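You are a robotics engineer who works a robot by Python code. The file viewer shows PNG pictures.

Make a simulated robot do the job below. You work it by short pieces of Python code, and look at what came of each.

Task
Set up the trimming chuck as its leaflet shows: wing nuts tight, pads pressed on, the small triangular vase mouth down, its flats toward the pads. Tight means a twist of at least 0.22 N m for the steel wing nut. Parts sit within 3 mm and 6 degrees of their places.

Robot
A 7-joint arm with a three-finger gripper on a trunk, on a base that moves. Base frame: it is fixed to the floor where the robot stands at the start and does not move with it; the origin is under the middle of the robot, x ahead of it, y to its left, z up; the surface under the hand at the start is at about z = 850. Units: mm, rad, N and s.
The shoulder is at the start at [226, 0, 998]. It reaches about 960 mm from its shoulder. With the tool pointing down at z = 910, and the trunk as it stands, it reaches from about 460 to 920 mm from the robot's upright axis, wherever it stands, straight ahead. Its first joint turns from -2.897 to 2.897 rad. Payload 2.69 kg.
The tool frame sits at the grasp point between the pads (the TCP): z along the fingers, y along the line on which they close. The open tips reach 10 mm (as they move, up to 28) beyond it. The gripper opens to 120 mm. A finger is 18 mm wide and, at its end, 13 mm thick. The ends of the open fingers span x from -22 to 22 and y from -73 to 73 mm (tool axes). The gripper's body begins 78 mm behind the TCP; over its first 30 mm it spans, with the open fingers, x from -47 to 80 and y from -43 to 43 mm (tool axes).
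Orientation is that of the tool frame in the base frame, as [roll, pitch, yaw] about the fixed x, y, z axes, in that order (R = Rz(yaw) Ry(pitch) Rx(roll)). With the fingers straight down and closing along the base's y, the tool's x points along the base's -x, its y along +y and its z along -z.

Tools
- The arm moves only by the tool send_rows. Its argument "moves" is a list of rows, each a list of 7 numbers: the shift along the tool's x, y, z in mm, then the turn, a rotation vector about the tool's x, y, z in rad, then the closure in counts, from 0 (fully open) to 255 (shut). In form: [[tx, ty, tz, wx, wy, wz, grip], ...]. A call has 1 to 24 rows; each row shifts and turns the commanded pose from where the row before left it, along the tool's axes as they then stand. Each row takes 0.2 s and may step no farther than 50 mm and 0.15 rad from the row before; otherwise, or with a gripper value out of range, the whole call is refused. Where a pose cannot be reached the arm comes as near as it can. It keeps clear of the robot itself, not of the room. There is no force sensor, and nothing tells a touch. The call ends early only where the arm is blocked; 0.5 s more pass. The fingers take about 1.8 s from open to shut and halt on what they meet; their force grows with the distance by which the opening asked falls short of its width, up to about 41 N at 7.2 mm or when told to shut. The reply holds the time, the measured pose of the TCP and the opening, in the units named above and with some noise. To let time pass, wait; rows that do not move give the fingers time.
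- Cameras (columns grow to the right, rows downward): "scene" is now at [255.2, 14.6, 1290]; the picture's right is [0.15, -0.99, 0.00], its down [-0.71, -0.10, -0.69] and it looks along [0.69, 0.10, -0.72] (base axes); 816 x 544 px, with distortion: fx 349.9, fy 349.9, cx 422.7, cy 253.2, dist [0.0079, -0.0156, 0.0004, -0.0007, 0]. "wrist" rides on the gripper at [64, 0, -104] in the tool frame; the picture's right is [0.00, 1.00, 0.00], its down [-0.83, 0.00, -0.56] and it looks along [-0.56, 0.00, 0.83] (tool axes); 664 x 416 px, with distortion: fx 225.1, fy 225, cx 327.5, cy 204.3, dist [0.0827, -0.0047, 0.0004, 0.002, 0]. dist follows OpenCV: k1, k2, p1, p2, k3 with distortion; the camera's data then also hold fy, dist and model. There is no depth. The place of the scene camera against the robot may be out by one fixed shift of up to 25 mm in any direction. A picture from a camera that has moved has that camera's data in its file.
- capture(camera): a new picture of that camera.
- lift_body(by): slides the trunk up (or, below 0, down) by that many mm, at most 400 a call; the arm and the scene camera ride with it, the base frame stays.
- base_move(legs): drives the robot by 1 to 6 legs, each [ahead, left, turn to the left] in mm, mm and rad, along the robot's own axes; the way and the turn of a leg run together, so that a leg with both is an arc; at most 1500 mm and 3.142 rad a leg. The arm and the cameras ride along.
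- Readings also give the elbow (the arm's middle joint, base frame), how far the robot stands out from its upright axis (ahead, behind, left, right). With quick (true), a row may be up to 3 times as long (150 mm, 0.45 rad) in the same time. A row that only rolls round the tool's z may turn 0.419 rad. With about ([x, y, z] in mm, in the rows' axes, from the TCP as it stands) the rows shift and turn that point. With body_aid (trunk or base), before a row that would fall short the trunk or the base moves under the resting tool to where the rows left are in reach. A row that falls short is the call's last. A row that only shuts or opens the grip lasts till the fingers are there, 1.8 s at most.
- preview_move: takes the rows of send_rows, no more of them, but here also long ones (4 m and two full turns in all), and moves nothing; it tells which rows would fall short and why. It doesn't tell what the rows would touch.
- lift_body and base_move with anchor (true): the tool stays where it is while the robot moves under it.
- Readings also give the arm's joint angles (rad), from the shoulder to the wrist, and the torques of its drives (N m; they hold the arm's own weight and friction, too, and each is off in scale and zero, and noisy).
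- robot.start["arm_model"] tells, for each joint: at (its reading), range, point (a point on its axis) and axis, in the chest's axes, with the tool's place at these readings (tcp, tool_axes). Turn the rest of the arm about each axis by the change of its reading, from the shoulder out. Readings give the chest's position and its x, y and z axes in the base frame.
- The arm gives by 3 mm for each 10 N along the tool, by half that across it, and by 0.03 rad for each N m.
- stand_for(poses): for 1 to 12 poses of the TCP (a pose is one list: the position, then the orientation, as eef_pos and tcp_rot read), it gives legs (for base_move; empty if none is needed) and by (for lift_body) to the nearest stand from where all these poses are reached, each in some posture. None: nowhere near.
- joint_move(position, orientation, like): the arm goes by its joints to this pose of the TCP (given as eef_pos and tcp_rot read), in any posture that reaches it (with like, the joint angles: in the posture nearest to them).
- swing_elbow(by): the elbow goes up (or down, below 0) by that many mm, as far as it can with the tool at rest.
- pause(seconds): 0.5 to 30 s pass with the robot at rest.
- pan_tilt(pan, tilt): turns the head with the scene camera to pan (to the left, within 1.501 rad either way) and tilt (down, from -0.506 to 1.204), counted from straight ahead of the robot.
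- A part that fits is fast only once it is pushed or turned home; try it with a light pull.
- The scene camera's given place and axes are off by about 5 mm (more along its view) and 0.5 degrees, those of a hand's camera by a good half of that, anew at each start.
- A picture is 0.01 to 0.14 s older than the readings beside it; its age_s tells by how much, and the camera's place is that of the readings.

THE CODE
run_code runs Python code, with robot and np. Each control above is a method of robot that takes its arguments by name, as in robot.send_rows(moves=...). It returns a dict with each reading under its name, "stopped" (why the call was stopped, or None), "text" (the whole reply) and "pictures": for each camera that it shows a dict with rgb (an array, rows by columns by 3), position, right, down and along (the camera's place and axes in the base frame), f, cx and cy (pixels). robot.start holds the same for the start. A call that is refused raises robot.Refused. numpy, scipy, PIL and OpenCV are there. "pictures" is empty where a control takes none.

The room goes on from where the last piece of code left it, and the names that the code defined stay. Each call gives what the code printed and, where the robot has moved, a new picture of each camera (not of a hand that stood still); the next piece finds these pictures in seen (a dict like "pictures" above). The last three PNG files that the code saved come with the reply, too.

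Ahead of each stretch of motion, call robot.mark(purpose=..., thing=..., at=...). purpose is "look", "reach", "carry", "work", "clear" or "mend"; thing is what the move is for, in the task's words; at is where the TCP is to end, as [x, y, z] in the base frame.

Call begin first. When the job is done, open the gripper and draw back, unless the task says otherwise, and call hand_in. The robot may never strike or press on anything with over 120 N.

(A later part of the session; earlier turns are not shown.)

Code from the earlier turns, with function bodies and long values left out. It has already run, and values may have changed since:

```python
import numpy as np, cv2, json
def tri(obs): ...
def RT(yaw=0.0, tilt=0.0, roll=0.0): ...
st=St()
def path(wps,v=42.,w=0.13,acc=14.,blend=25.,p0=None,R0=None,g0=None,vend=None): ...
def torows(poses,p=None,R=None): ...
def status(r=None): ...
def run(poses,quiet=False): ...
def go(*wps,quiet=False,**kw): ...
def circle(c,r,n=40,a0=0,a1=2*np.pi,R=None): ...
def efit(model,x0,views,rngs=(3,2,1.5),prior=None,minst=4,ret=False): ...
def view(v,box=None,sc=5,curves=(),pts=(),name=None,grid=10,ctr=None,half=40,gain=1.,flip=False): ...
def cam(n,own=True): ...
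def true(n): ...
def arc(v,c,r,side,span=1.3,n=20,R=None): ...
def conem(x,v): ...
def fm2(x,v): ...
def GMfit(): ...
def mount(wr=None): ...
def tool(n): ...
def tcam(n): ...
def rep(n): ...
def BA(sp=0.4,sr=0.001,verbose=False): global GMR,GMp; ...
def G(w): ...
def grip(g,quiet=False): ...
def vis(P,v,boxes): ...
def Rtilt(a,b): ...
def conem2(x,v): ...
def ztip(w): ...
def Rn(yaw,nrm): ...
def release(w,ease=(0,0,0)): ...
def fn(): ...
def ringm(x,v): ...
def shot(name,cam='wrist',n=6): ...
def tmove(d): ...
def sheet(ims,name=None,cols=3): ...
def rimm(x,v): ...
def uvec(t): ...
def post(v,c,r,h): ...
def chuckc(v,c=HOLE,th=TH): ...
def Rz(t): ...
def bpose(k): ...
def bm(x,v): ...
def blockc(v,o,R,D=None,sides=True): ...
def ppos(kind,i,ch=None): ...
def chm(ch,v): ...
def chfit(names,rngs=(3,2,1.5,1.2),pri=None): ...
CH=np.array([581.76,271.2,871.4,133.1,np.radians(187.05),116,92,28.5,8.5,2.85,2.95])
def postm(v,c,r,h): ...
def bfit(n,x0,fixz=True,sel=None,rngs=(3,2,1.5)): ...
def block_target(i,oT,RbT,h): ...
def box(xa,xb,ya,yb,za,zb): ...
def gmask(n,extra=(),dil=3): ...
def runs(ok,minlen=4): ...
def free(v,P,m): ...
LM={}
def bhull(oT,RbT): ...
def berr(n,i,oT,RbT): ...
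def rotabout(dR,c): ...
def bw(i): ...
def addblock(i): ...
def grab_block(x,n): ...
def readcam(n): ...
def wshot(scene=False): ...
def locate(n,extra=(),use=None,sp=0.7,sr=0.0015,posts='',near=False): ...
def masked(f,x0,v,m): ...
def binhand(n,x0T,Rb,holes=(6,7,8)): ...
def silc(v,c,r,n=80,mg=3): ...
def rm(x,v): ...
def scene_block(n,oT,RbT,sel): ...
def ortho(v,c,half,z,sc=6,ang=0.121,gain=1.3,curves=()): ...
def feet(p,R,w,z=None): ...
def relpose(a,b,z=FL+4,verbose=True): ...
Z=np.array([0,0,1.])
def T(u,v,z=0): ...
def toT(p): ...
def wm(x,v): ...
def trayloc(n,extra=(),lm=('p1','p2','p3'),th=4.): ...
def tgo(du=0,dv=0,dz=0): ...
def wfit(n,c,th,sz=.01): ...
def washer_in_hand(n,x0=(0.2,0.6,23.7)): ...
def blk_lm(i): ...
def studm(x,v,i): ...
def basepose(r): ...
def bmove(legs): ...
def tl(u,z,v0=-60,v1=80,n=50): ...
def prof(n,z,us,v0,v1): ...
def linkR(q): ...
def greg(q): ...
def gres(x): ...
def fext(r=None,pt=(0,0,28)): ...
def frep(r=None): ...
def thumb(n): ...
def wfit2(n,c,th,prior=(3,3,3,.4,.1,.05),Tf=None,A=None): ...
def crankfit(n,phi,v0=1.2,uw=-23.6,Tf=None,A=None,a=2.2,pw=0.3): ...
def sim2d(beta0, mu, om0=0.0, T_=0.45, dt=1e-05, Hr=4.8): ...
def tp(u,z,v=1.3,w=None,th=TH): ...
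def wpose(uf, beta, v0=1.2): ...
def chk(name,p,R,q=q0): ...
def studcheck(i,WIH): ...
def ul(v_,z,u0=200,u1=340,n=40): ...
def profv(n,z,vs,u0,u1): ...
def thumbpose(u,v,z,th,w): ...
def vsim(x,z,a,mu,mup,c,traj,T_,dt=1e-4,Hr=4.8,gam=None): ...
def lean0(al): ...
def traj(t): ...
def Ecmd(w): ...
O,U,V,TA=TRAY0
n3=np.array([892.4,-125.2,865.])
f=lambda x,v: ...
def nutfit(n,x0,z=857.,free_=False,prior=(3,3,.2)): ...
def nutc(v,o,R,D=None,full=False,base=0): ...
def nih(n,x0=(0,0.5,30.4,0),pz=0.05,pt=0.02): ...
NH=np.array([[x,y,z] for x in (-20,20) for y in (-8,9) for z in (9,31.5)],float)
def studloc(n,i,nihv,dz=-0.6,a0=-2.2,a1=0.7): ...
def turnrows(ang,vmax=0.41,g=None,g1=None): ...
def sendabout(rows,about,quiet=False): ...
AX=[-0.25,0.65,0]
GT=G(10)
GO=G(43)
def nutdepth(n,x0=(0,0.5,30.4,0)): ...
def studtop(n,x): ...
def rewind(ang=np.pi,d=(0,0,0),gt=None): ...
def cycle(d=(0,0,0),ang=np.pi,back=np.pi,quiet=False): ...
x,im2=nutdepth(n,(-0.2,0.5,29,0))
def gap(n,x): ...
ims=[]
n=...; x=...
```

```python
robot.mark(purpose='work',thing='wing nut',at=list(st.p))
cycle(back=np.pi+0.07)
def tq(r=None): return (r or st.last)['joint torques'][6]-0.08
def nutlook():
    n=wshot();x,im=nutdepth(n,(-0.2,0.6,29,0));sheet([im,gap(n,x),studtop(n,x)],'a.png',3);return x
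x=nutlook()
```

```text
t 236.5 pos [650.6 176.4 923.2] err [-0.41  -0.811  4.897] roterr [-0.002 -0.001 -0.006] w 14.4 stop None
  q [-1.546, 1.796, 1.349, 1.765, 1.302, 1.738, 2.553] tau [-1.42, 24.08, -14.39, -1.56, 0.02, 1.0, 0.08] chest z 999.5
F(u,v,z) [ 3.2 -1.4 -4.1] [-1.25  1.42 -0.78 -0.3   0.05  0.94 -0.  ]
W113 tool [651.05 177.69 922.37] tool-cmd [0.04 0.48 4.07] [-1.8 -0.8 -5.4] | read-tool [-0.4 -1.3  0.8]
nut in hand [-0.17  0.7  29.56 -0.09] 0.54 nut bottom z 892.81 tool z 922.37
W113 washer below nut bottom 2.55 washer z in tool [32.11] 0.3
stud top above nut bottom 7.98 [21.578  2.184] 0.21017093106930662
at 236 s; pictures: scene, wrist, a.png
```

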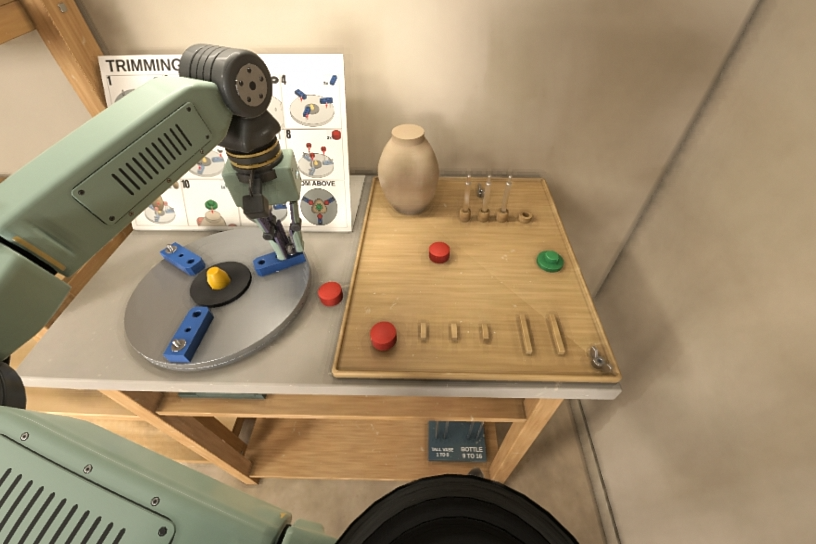

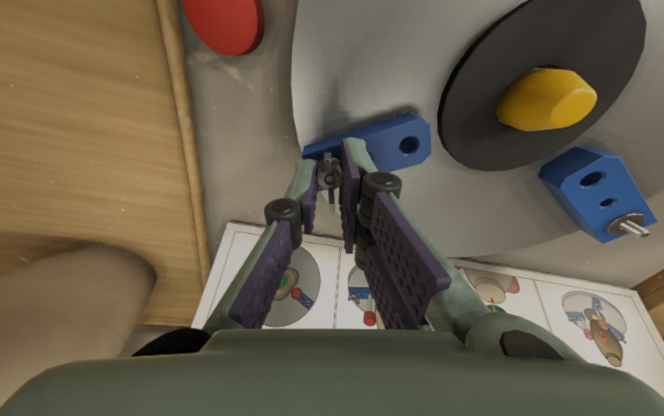

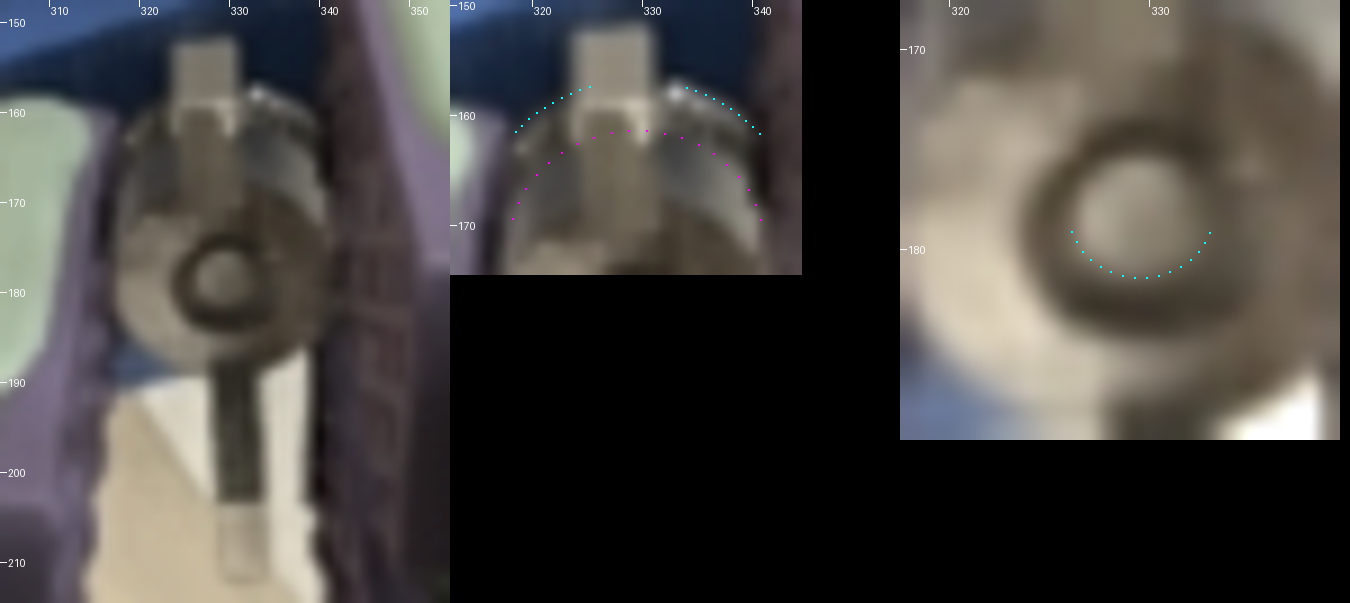

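```python
def rewind(ang=np.pi,d=(0,0,0),gt=None):
    rows=turnrows(-ang,g=GO);rows[-1][6]=G(31);t=st.R.T@np.array(d,float)
    first=[[0,0,0,0,0,0,G(38)]]
    if np.linalg.norm(t)>0: first+=[[float(t[0]),float(t[1]),float(t[2]),0,0,0,GO]]
    return first+rows+[[0,0,0,0,0,0,GT if gt is None else gt]]
robot.mark(purpose='work',thing='wing nut',at=list(st.p))
cycle(d=(0.2,0,-0.8),back=np.pi+0.09,ang=np.pi+0.15);cycle()
x=nutlook()
```

```text
t 242.9 pos [650.5 176.3 923.1] err [-0.668 -0.914  5.597] roterr [0.002 0.    0.001] w 14.4 stop None
  q [-1.545, 1.789, 1.342, 1.765, 1.309, 1.747, 2.602] tau [0.0, 23.97, -15.62, -2.37, 0.42, 0.03, 0.12] chest z 998.9
F(u,v,z) [-1.  -1.2 -4.8] [ 0.17  1.27 -2.   -1.19  0.44 -0.03  0.04]
t 248.8 pos [650.4 176.4 923.3] err [-0.768 -0.814  5.797] roterr [-0.002 -0.001  0.001] w 14.4 stop None
  q [-1.548, 1.799, 1.353, 1.763, 1.299, 1.735, 2.609] tau [-0.03, 22.56, -14.05, -2.18, 0.16, 0.16, 0.09] chest z 999.4
F(u,v,z) [-0.2 -0.7 -0.8] [ 0.14 -0.11 -0.44 -0.9   0.19  0.1   0.01]
W114 tool [651.46 177.57 922.63] tool-cmd [0.29 0.35 5.13] [-2.4 -0.2  0.9] | read-tool [-1.1 -1.2  0.7]
nut in hand [-0.16  0.65 30.79 -0.02] 0.62 nut bottom z 891.84 tool z 922.63
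W114 washer below nut bottom 0.63 washer z in tool [31.42] 0.42
stud top above nut bottom 9.6 [21.189  2.209] 0.1611351717350916
at 249 s; pictures: scene, wrist, a.png
```

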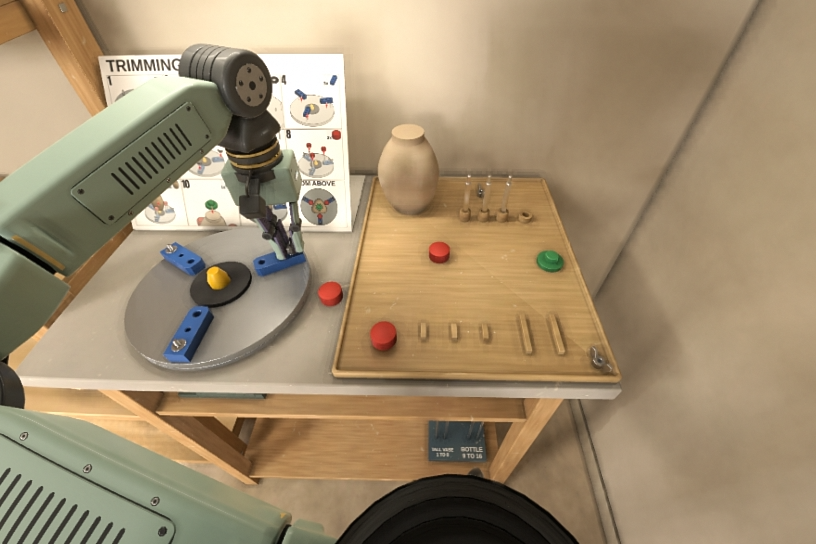

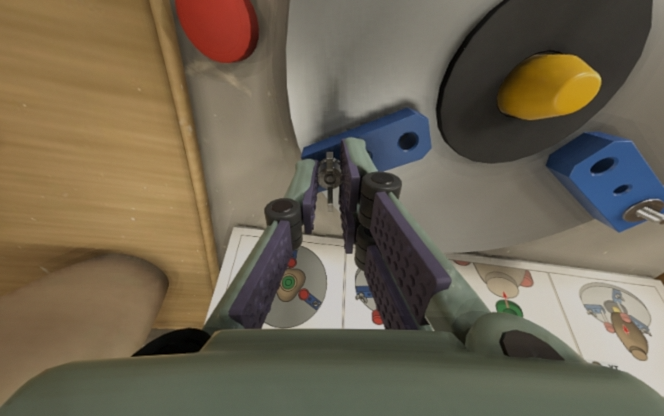

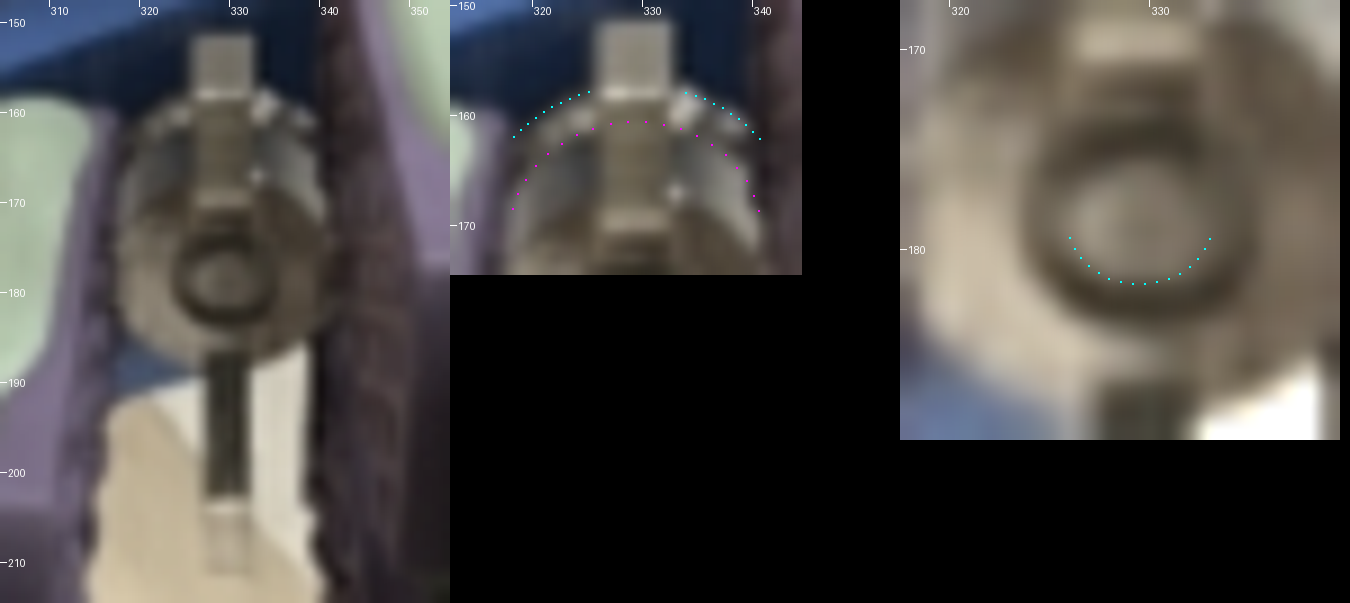

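```python
def feel(total,step=0.52,lim=0.16):
    done=0
    while done<total-1e-6:
        a=min(step,total-done);k=2 if a>0.4 else 1
        r=sendabout([[0,0,0,0,0,a/k,st.g]]*k,AX,quiet=True);done+=a;t=tq(r);print('  turned',round(done,2),'tq',round(t,2),'w',r['gripper_width'],'q7',r['joint angles'][6],r['stopped'])
        if t>lim or r['stopped']: return done,True
    return done,False
robot.mark(purpose='work',thing='wing nut',at=list(st.p))
sendabout(rewind(np.pi+0.12,d=(0,0,-1.5)),AX)
print(feel(np.pi+0.1));status();frep()
x=nutlook()
```

```text
t 253.5 pos [652.4 178.  921.5] err [ 1.178 -0.603  5.497] roterr [-0.003  0.001  0.004] w 14.6 stop None
  q [-1.569, 1.932, 1.456, 1.758, 1.192, 1.611, -0.611] tau [-0.09, 20.49, -11.7, -2.46, -0.01, -0.11, 0.08] chest z 996.8
F(u,v,z) [-0.5 -0.1  4.5] [ 0.08 -1.43  1.55  0.21  0.05 -0.09 -0.  ]
  turned 0.52 tq 0.04 w 14.6 q7 -0.105 None
  turned 1.04 tq 0.02 w 14.6 q7 0.394 None
  turned 1.56 tq 0.08 w 14.6 q7 0.902 None
  turned 2.08 tq 0.08 w 14.1 q7 1.424 None
  turned 2.6 tq 0.1 w 14.1 q7 1.944 None
  turned 3.12 tq 0.09 w 14.1 q7 2.466 None
  turned 3.24 tq 0.06 w 14.1 q7 2.585 None
(3.241592653589793, False)
t 259.2 pos [650.8 177.5 919.5] err [-0.382  0.287  3.497] roterr [0.002 0.003 0.002] w 14.1 stop None
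  q [-1.543, 1.796, 1.347, 1.763, 1.306, 1.745, 2.585] tau [-0.05, 21.4, -12.14, -1.72, 0.19, 0.28, 0.14] chest z 997.0
F(u,v,z) [ 0.1 -0.8  3.8] [ 0.12 -1.29  1.46 -0.47  0.21  0.22  0.06]
W115 tool [651.46 178.24 919.77] tool-cmd [0.27 1.03 3.77] [2.  2.3 1.1] | read-tool [-0.7 -0.7 -0.3]
nut in hand [-0.21  0.64 29.99 -0.01] 0.58 nut bottom z 889.79 tool z 919.77
W115 washer below nut bottom 0.2 washer z in tool [30.19] 0.4
stud top above nut bottom 10.83 [19.156  2.204] 0.7752804885132133
at 259 s; pictures: scene, wrist, a.png
```

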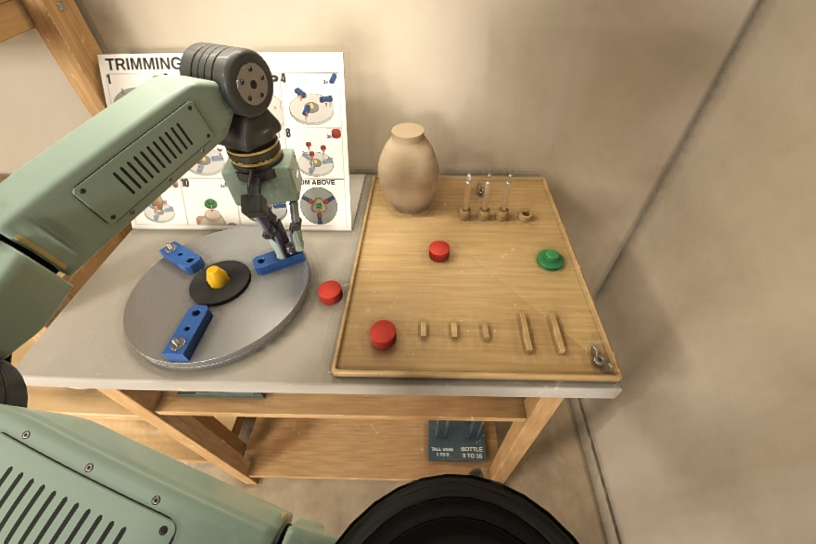

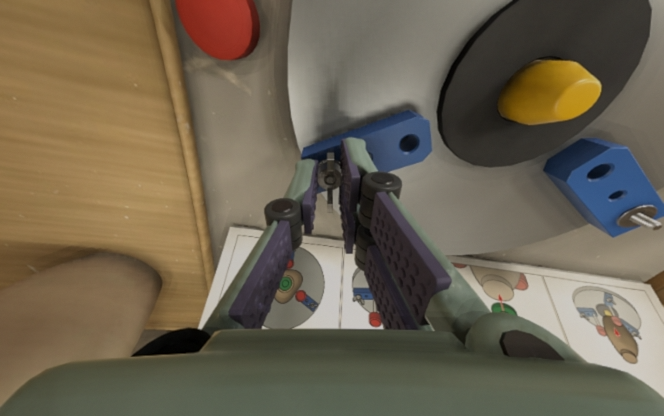

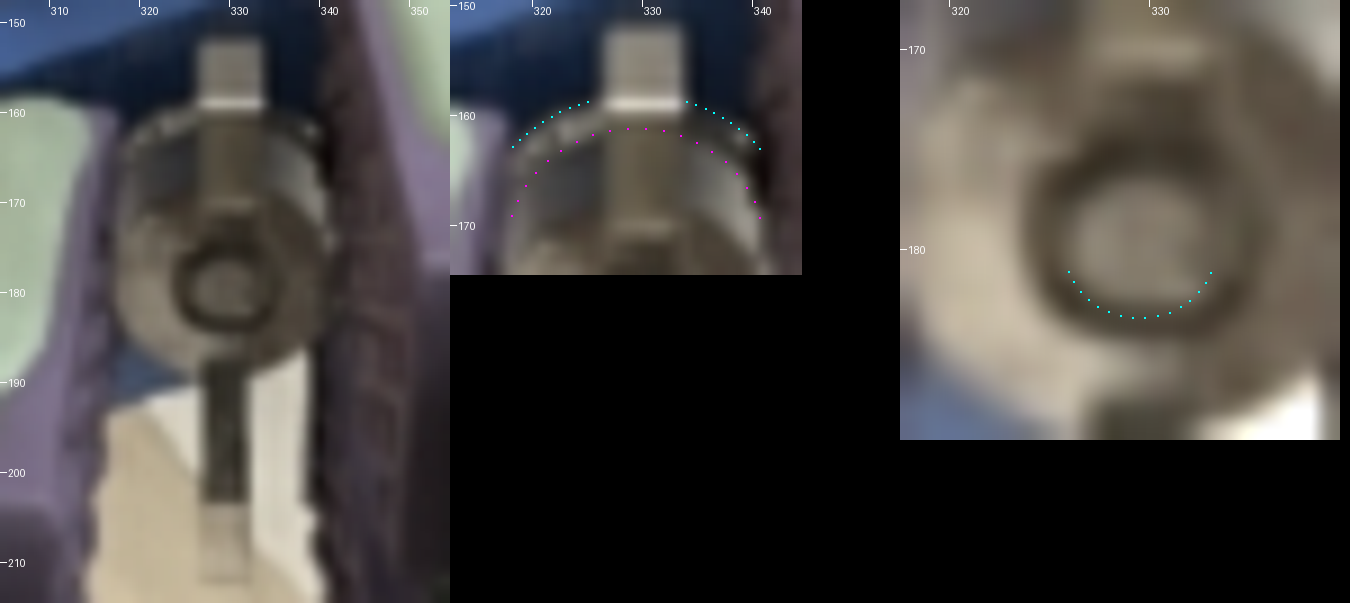

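```python
robot.mark(purpose='work',thing='wing nut',at=list(st.p))
sendabout(rewind(np.pi+0.12),AX)
x=nutlook()
print(feel(np.pi+0.1));status();frep()
x=nutlook()
```

```text
t 263.1 pos [651.5 179.5 918.5] err [0.292 0.897 2.497] roterr [ 0.001  0.002 -0.004] w 14.4 stop None
  q [-1.571, 1.948, 1.475, 1.761, 1.182, 1.59, -0.618] tau [0.01, 21.95, -13.45, -2.83, -0.42, -0.12, 0.07] chest z 998.4
F(u,v,z) [ 0.2  1.1 -0.7] [ 0.18  0.12 -0.27 -0.   -0.36 -0.1  -0.01]
W116 tool [651.63 180.07 919.2 ] tool-cmd [0.42 1.47 3.19] [ 0.1  2.9 -3.7] | read-tool [-0.1 -0.6 -0.7]
nut in hand [-0.2   0.58 28.34  0.1 ] 0.56 nut bottom z 890.85 tool z 919.2
W116 washer below nut bottom -0.62 washer z in tool [27.72] 0.34
stud top above nut bottom 10.36 [17.984  2.223] 0.47518572034293166
  turned 0.52 tq -0.05 w 14.0 q7 -0.12 None
  turned 1.04 tq 0.15 w 14.7 q7 0.377 None
  turned 1.56 tq 0.3 w 14.9 q7 0.869 None
(1.56, True)
t 265.7 pos [651.  176.9 919.7] err [-0.932 -1.043  3.697] roterr [ 0.008 -0.01   0.012] w 14.9 stop None
  q [-1.552, 1.798, 1.353, 1.777, 1.311, 1.726, 0.869] tau [-0.1, 22.81, -13.68, -2.24, 0.06, 0.25, 0.38] chest z 998.5
F(u,v,z) [ 0.4 -0.6 -0.9] [ 0.07  0.33 -0.05 -0.93  0.11  0.23  0.3 ]
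W117 tool [651.46 177.54 919.36] tool-cmd [-0.47 -0.4   3.35] [ 7.5 -9.3 13.1] | read-tool [-0.5 -0.6  0.3]
nut in hand [ 0.05  0.5  28.23  0.01] 0.77 nut bottom z 891.12 tool z 919.36
W117 washer below nut bottom -0.04 washer z in tool [28.19] 0.4
stud top above nut bottom 10.26 [17.973  2.206] 0.36567549403408467
at 266 s; pictures: scene, wrist, a.png
```

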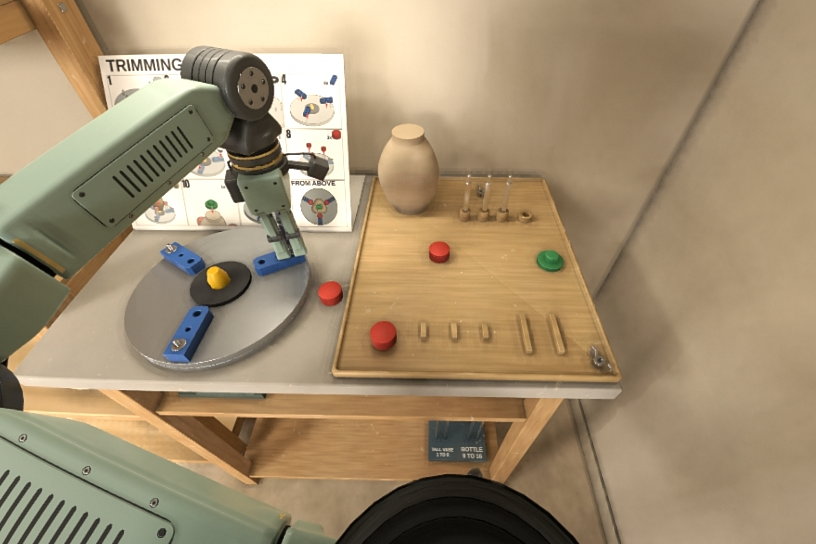

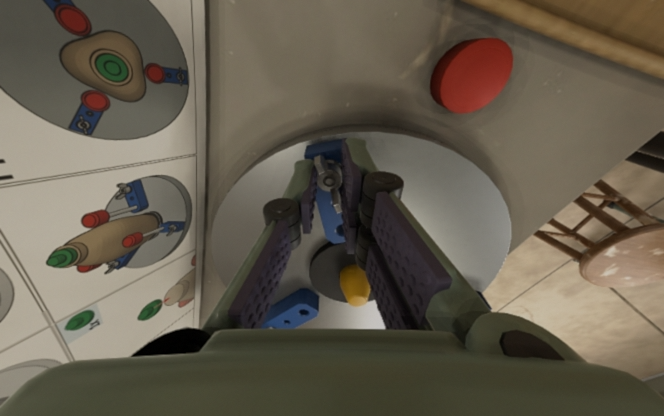

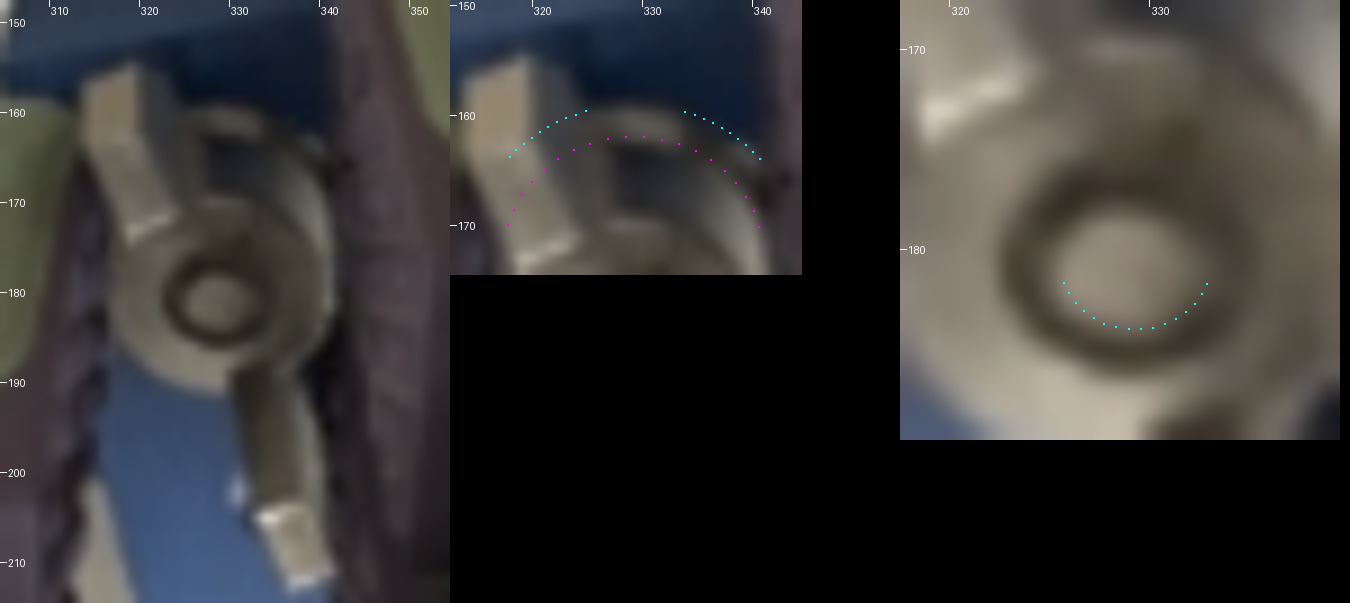

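```python
robot.mark(purpose='work',thing='wing nut',at=list(st.p))
print(feel(0.36,step=0.12,lim=0.42));status();frep()
n=wshot(True);x,im=nutdepth(n,(-0.2,0.6,28.3,-0.33));print('nut heading',np.arctan2(*(tool(n)[1]@Rz(x[3])[:,0])[[1,0]]))
x0,_=nutdepth('W117',(-0.2,0.6,28.3,-0.33));print('before',np.arctan2(*(tool('W117')[1]@Rz(x0[3])[:,0])[[1,0]]))
x0,_=nutdepth('W116',(-0.2,0.6,28.3,0.1));print('stroke start',np.arctan2(*(tool('W116')[1]@Rz(x0[3])[:,0])[[1,0]]))
im.save('a.png')
```

```text
turned 0.12 tq 0.5 w 16.6 q7 0.984 None
(0.12, True)
t 266.3 pos [651.4 178.9 919.6] err [-0.532  1.04   3.597] roterr [ 0.001 -0.001  0.02 ] w 16.6 stop None
  q [-1.548, 1.787, 1.346, 1.77, 1.311, 1.74, 0.984] tau [-0.04, 22.48, -14.25, -2.38, 0.65, -0.6, 0.58] chest z 998.5
F(u,v,z) [-3.4 -1.7 -0.1] [ 0.13 -0.13 -0.61 -1.2   0.73 -0.63  0.5 ]
W118 tool [651.98 178.94 919.7 ] tool-cmd [0.05 1.08 3.69] [ 1.1 -2.6 19.9] | read-tool [-0.6 -0.  -0.1]
nut in hand [-0.28  0.44 30.73 -0.38] 0.74 nut bottom z 888.96 tool z 919.7
nut heading -0.8763628215844793
nut in hand [-0.2   0.36 27.94 -0.39] 0.53 nut bottom z 891.41 tool z 919.36
before -0.7494688915512283
nut in hand [-0.2   0.59 28.34  0.1 ] 0.56 nut bottom z 890.85 tool z 919.2
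stroke start 0.3088336812180701
at 266 s; pictures: scene, wrist, a.png
```

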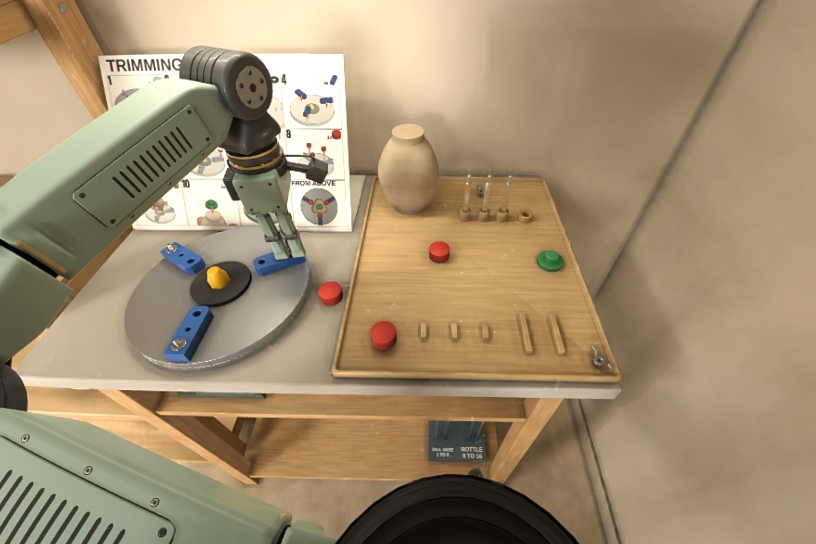

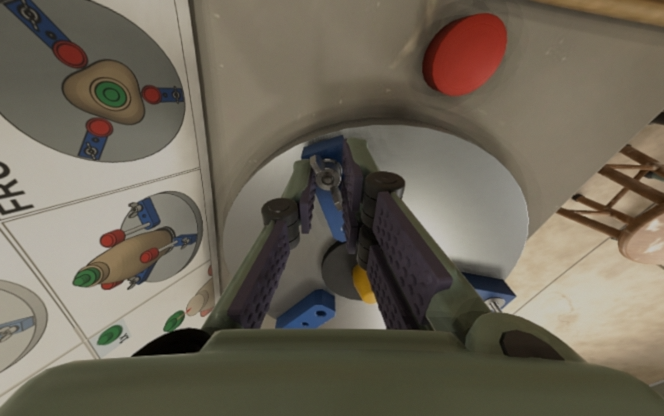

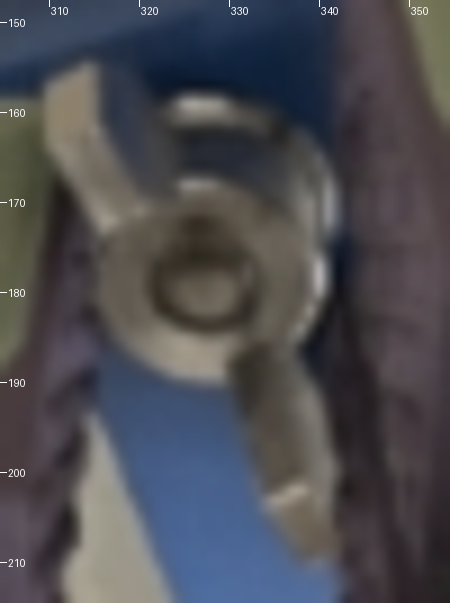

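```python
S=cam('S118');S0=cam('S98')
for Sx in (S0,S):
    f=lambda x,v:[(c+[x[0],x[1],0],None) for c in [circle(CH[:3],CH[3],60,1.3,3.6)]]+[((P-CH[:3])@Rz(x[2]).T+CH[:3]+[x[0],x[1],0],None) for k in ('b0','b2') for P in LM[k](Sx)]
    x,rms=efit(f,[0,0,0],[Sx],(2,1.5));print(x,rms)
def nutfitv(ns,x0,tilt=False,base=1):
    f=lambda x,v:[(c,None) for c in nutc(v,np.array([x[0],x[1],x[3]]),Rtilt(x[4],x[5])@Rz(x[2]),base=base)]
    x,rms=efit(f,[*x0,857,0,0],[cam(n) for n in ns],(4,3,2,1.5),prior=[9,9,1]+([2,.3,.3] if tilt else [.01,1e-3,1e-3]));print(x,rms)
    return x,[view(cam(n),ctr=np.r_[x[:2],867],half=50 if n[0]=='W' else 20,sc=4.3 if n[0]=='W' else 10.7,gain=1.5,curves=[c for c,_ in f(x,cam(n))]) for n in ns]
H,e=tri([(cam(n),uv) for n,uv in [('W20',(554.5,64)),('W30',(23,153)),('W42',(179,284.5)),('S98',(598.5,360.5)),('S61',(678,347.5))]]);print(H,e)
A_,e=tri([(cam(n),uv) for n,uv in [('W20',(604,48)),('W42',(154,292)),('S98',(609,367)),('S61',(691,353))]]);print(A_,e)
x1,ims=nutfitv(['W20','W30','W42','S98'],[H[0],H[1],np.arctan2(*(A_-H)[[1,0]])],True)
ims+=[view(cam(n),ctr=n3,half=50,sc=4.3,gain=1.5) for n in ['W102','W104','W20','W42']]
sheet(ims,'a.png',4)
```

```text
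[ 0.501  0.745 -0.003] 0.32844909804931116
[ 0.503  0.756 -0.002] 0.33288878064538924
[ 534.151 -290.865  867.525] [array([0.6, 1.1]), array([-1.4, -3. ]), array([2.9, 0.5]), array([ 0.3, -0.3]), array([0.7, 0.2])]
[ 521.899 -298.806  876.211] [array([1.1, 1.2]), array([ 2.3, -1.1]), array([ 0.6, -0.4]), array([0.7, 0.5])]
[ 535.028 -291.483   -2.585  856.546   -0.032   -0.033] 0.6051756968885247
at 266 s; pictures: a.png
```

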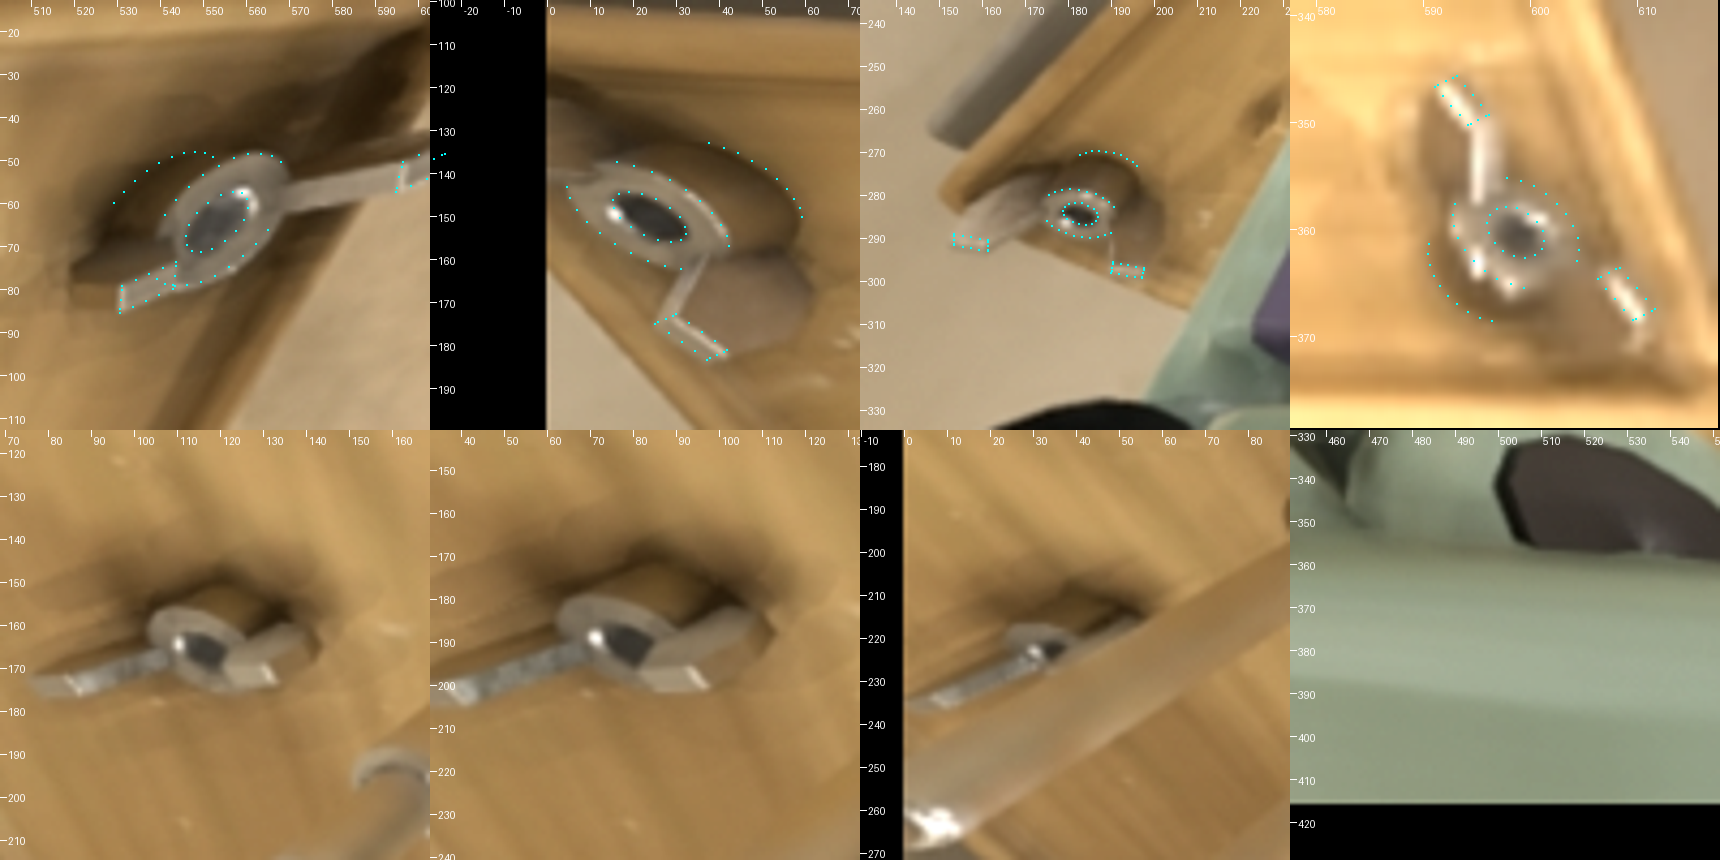

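```python
print(st.last["joints allow a turn about the tool's z of"],st.last['joint angles'])
for sgn in (1,-1):
    rows=[[0,0,0,0,0,sgn*0.25,st.g]]*(12 if sgn>0 else 20)
    print(robot.preview_move(moves=rows)['text'][:900]);print()
```

```text
[1.92, -1.92] [-1.548, 1.787, 1.346, 1.77, 1.311, 1.74, 0.984]
would fall short: row 9, 10, 11, 12 (row 9: joint 6, 7 at its end (1 is at the shoulder); short by 2.0 mm and 0.192 rad; another posture of the arm reaches the last pose; with body_aid the robot looks for a place from which the rows are in reach)

would fall short: row 17, 18, 19, 20 (row 17: the arm would meet the robot's body; short by 0.0 mm and 0.175 rad; another posture of the arm reaches the last pose; with body_aid the robot looks for a place from which the rows are in reach)
at 266 s; pictures: scene, wrist
```

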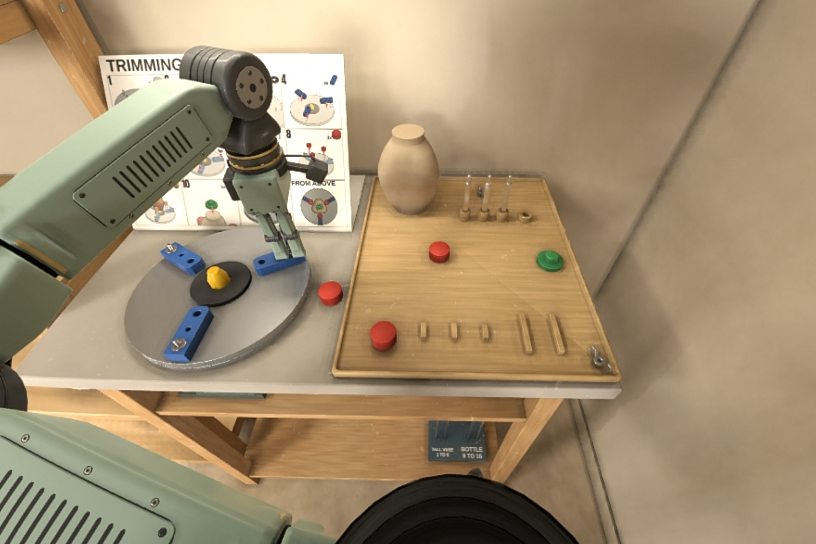

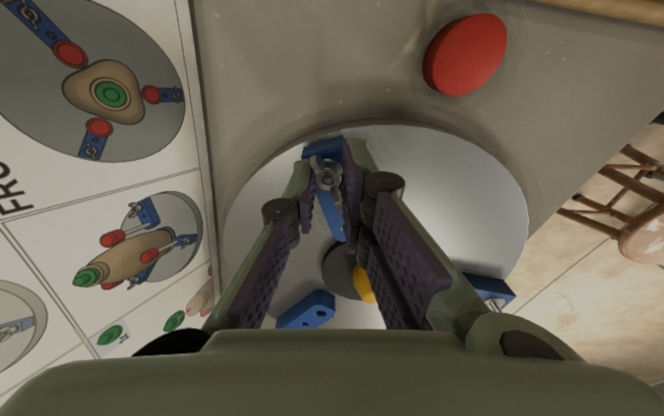

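```python
N1=np.array([535.0,-291.5,0.557+np.pi]);OFF=np.array([0.5,0.8,3.0])
R=RT(N1[2]);p=np.array([N1[0],N1[1],922])-R@[0,0.5,0]-OFF;p0=st.p.copy()
wps=[(p0+[0,0,38],st.R,G(36),16),(np.array([590,-60,975.]),RT(2.75),G(34)),(p+[6,25,22],R,G(32)),(p,R,G(32),12)]
ps=[(p0,st.R.copy(),G(34))]+path(wps,v=46,acc=12,blend=30,w=0.14,g0=G(34));print(len(ps),robot.preview_move(moves=torows(ps)[:24])['text'])
robot.mark(purpose='clear',thing='wing nut',at=list(p0+[0,0,38]))
run(ps[:1],quiet=True) if False else None
robot.mark(purpose='reach',thing='wing nut',at=list(p-[0,0,30]))
run(ps)
n=wshot(True)
x,cs=nutfit(n,N1)
sheet([view(cam(n),box=(270,105,390,215),sc=7,gain=1.4,curves=cs),view(cam('S'+n[1:]),ctr=ppos('s',1)+[0,0,30],half=22,sc=14)],'a.png',2)
```

```text
22 every row is in reach
t 271.6 pos [ 534.2 -291.3  922.6] err [-0.036  0.576  3.6  ] roterr [ 0.002  0.001 -0.003] w 32.7 stop None
  q [-0.661, 1.916, 1.222, 2.274, 1.084, 1.599, -2.236] tau [-0.56, 15.37, -11.34, -3.22, -0.08, -0.01, 0.15] chest z 997.5
W119 tool [ 535.32 -290.48  922.66] tool-cmd [1.09 1.39 3.66] [ 1.9  0.3 -2.5] | read-tool [-1.1 -0.8 -0.1]
nut [ 534.429 -291.381    3.699] 0.49 in tool [-1.28  0.41 65.66] yaw diff 0.003
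at 272 s; pictures: scene, wrist, a.png
```

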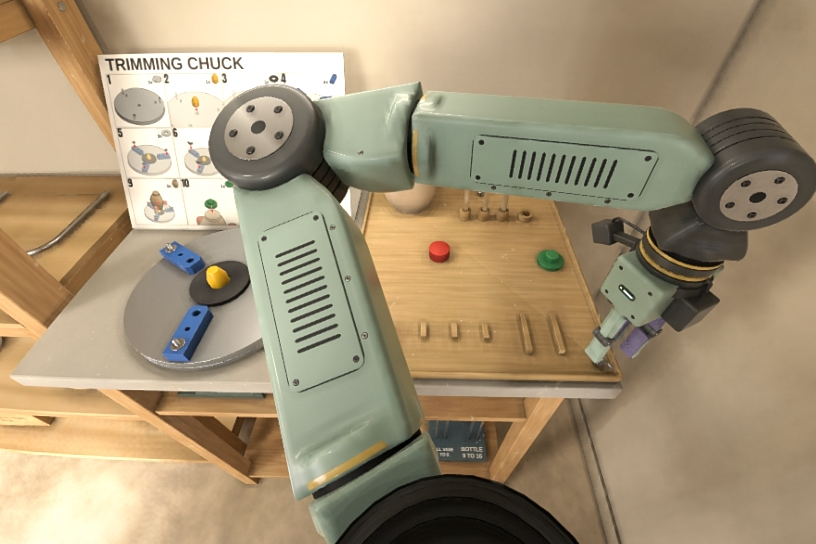

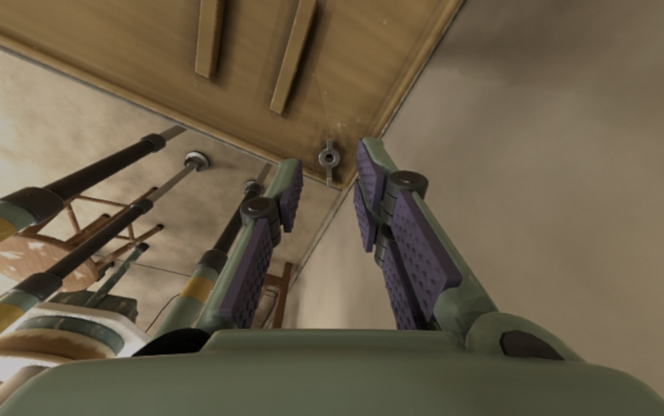

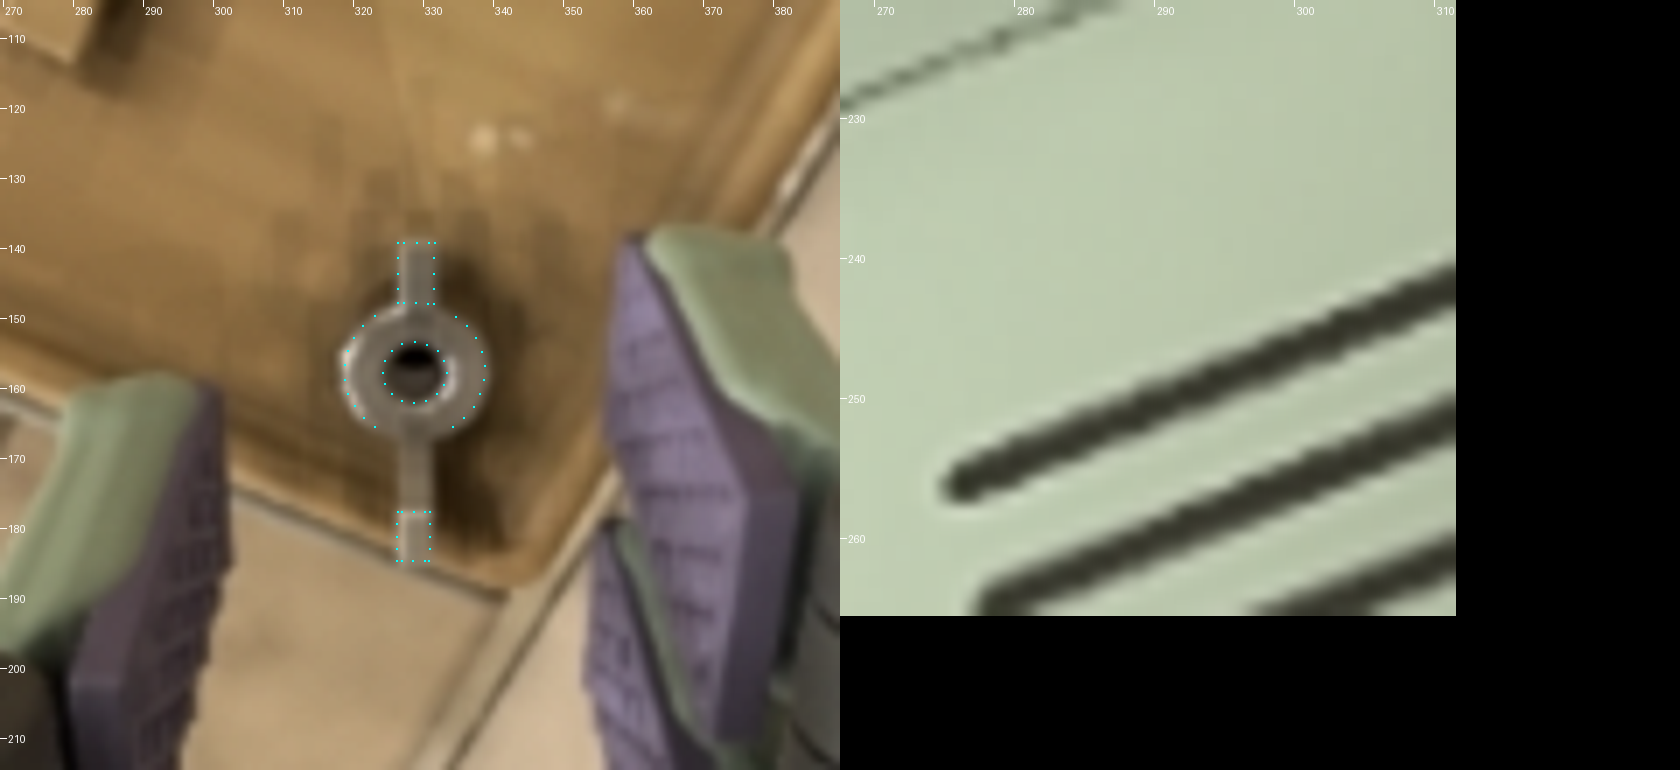

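```python
p=tmove([-1.1,-0.1,32.7])
robot.mark(purpose='reach',thing='wing nut',at=list(p))
go((p+[0,0,12],st.R,G(27)),(p,st.R,G(23),4),v=12,acc=5,blend=3);frep()
n=wshot();x,cs=nutfit(n,N1);view(cam(n),box=(290,135,370,215),sc=8,gain=1.4,curves=cs,name='a.png')
```

```text
t 273.3 pos [ 533.2 -291.7  891.6] err [-0.049  0.672  5.3  ] roterr [ 0.003  0.001 -0.004] w 22.5 stop None
  q [-0.656, 1.894, 1.295, 2.316, 1.148, 1.548, -2.253] tau [-0.22, 14.86, -9.41, -2.49, 0.19, -0.14, 0.1] chest z 997.6
F(u,v,z) [-0.5  0.7  5.9] [-0.05 -1.14  1.35  0.72  0.2  -0.15  0.02]
W120 tool [ 533.55 -291.08  891.03] tool-cmd [0.3  1.29 4.73] [ 2.1  1.1 -3.1] | read-tool [-0.3 -0.6  0.6]
nut [ 534.728 -291.314    3.682] 0.42 in tool [ 0.87  0.9  34.03] yaw diff -0.013
at 273 s; pictures: scene, wrist, a.png
```

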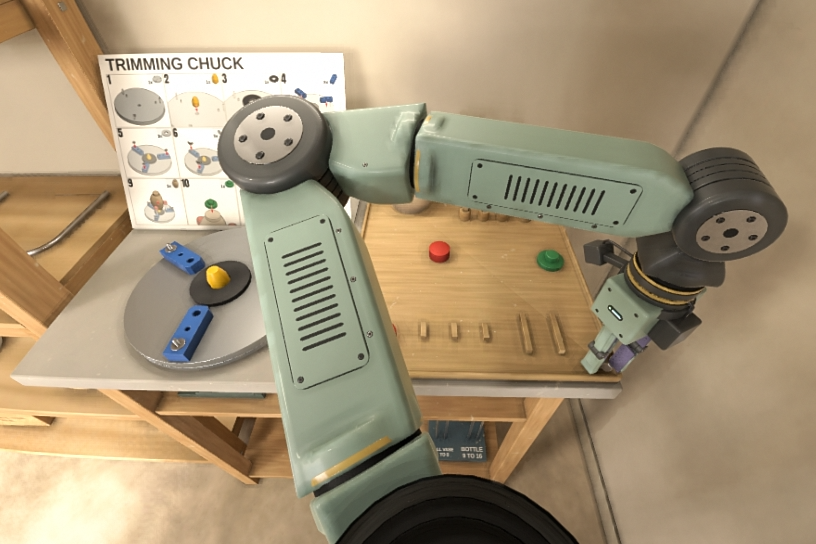

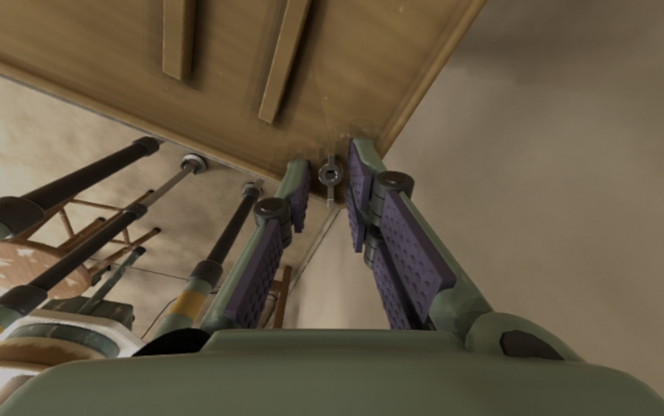

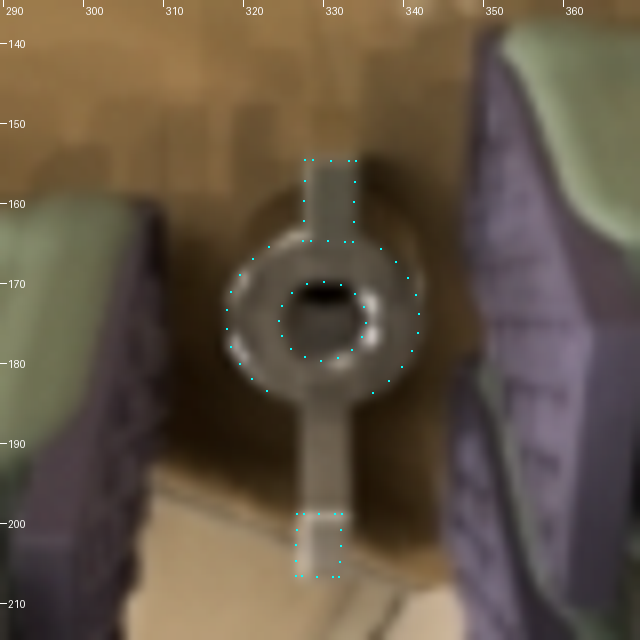

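```python
p=tmove([0.95,0.2,-0.9])
run([(p,st.R,st.g),(p,st.R,G(9))]);frep()
robot.mark(purpose='carry',thing='wing nut',at=list(p+[0,15,35]))
go((p+[0,0,14],st.R,st.g),(p+[0,15,35],st.R,st.g),v=14,acc=4,blend=8)
n=wshot();NIH,im=nih(n,(0,0.6,33.8,0),pz=0.3,pt=0.05);im.save('a.png')
```

```text
t 274.6 pos [ 533.5 -290.1  891.5] err [-0.661  1.94   4.3  ] roterr [-0.003  0.    -0.002] w 13.9 stop None
  q [-0.66, 1.892, 1.295, 2.316, 1.152, 1.546, -2.25] tau [-0.21, 16.09, -10.83, -3.03, -0.08, 0.08, 0.08] chest z 997.5
F(u,v,z) [ 0.3 -0.4 -0.3] [-0.04  0.07 -0.05  0.17 -0.08  0.07 -0.  ]
t 276.1 pos [ 534.6 -275.9  926. ] err [0.439 1.14  3.8  ] roterr [-0.001  0.002 -0.004] w 13.9 stop None
  q [-0.712, 1.915, 1.199, 2.29, 1.07, 1.604, -2.206] tau [0.24, 16.57, -10.25, -4.1, -0.08, 0.14, 0.07] chest z 997.5
W121 tool [ 535.42 -275.68  925.74] tool-cmd [1.26 1.36 3.54] [-0.5  2.3 -3.9] | read-tool [-0.8 -0.2  0.3]
nut in hand [ 0.289  0.295 33.713 -0.014  0.029 -0.009] 0.5
at 276 s; pictures: scene, wrist, a.png
```

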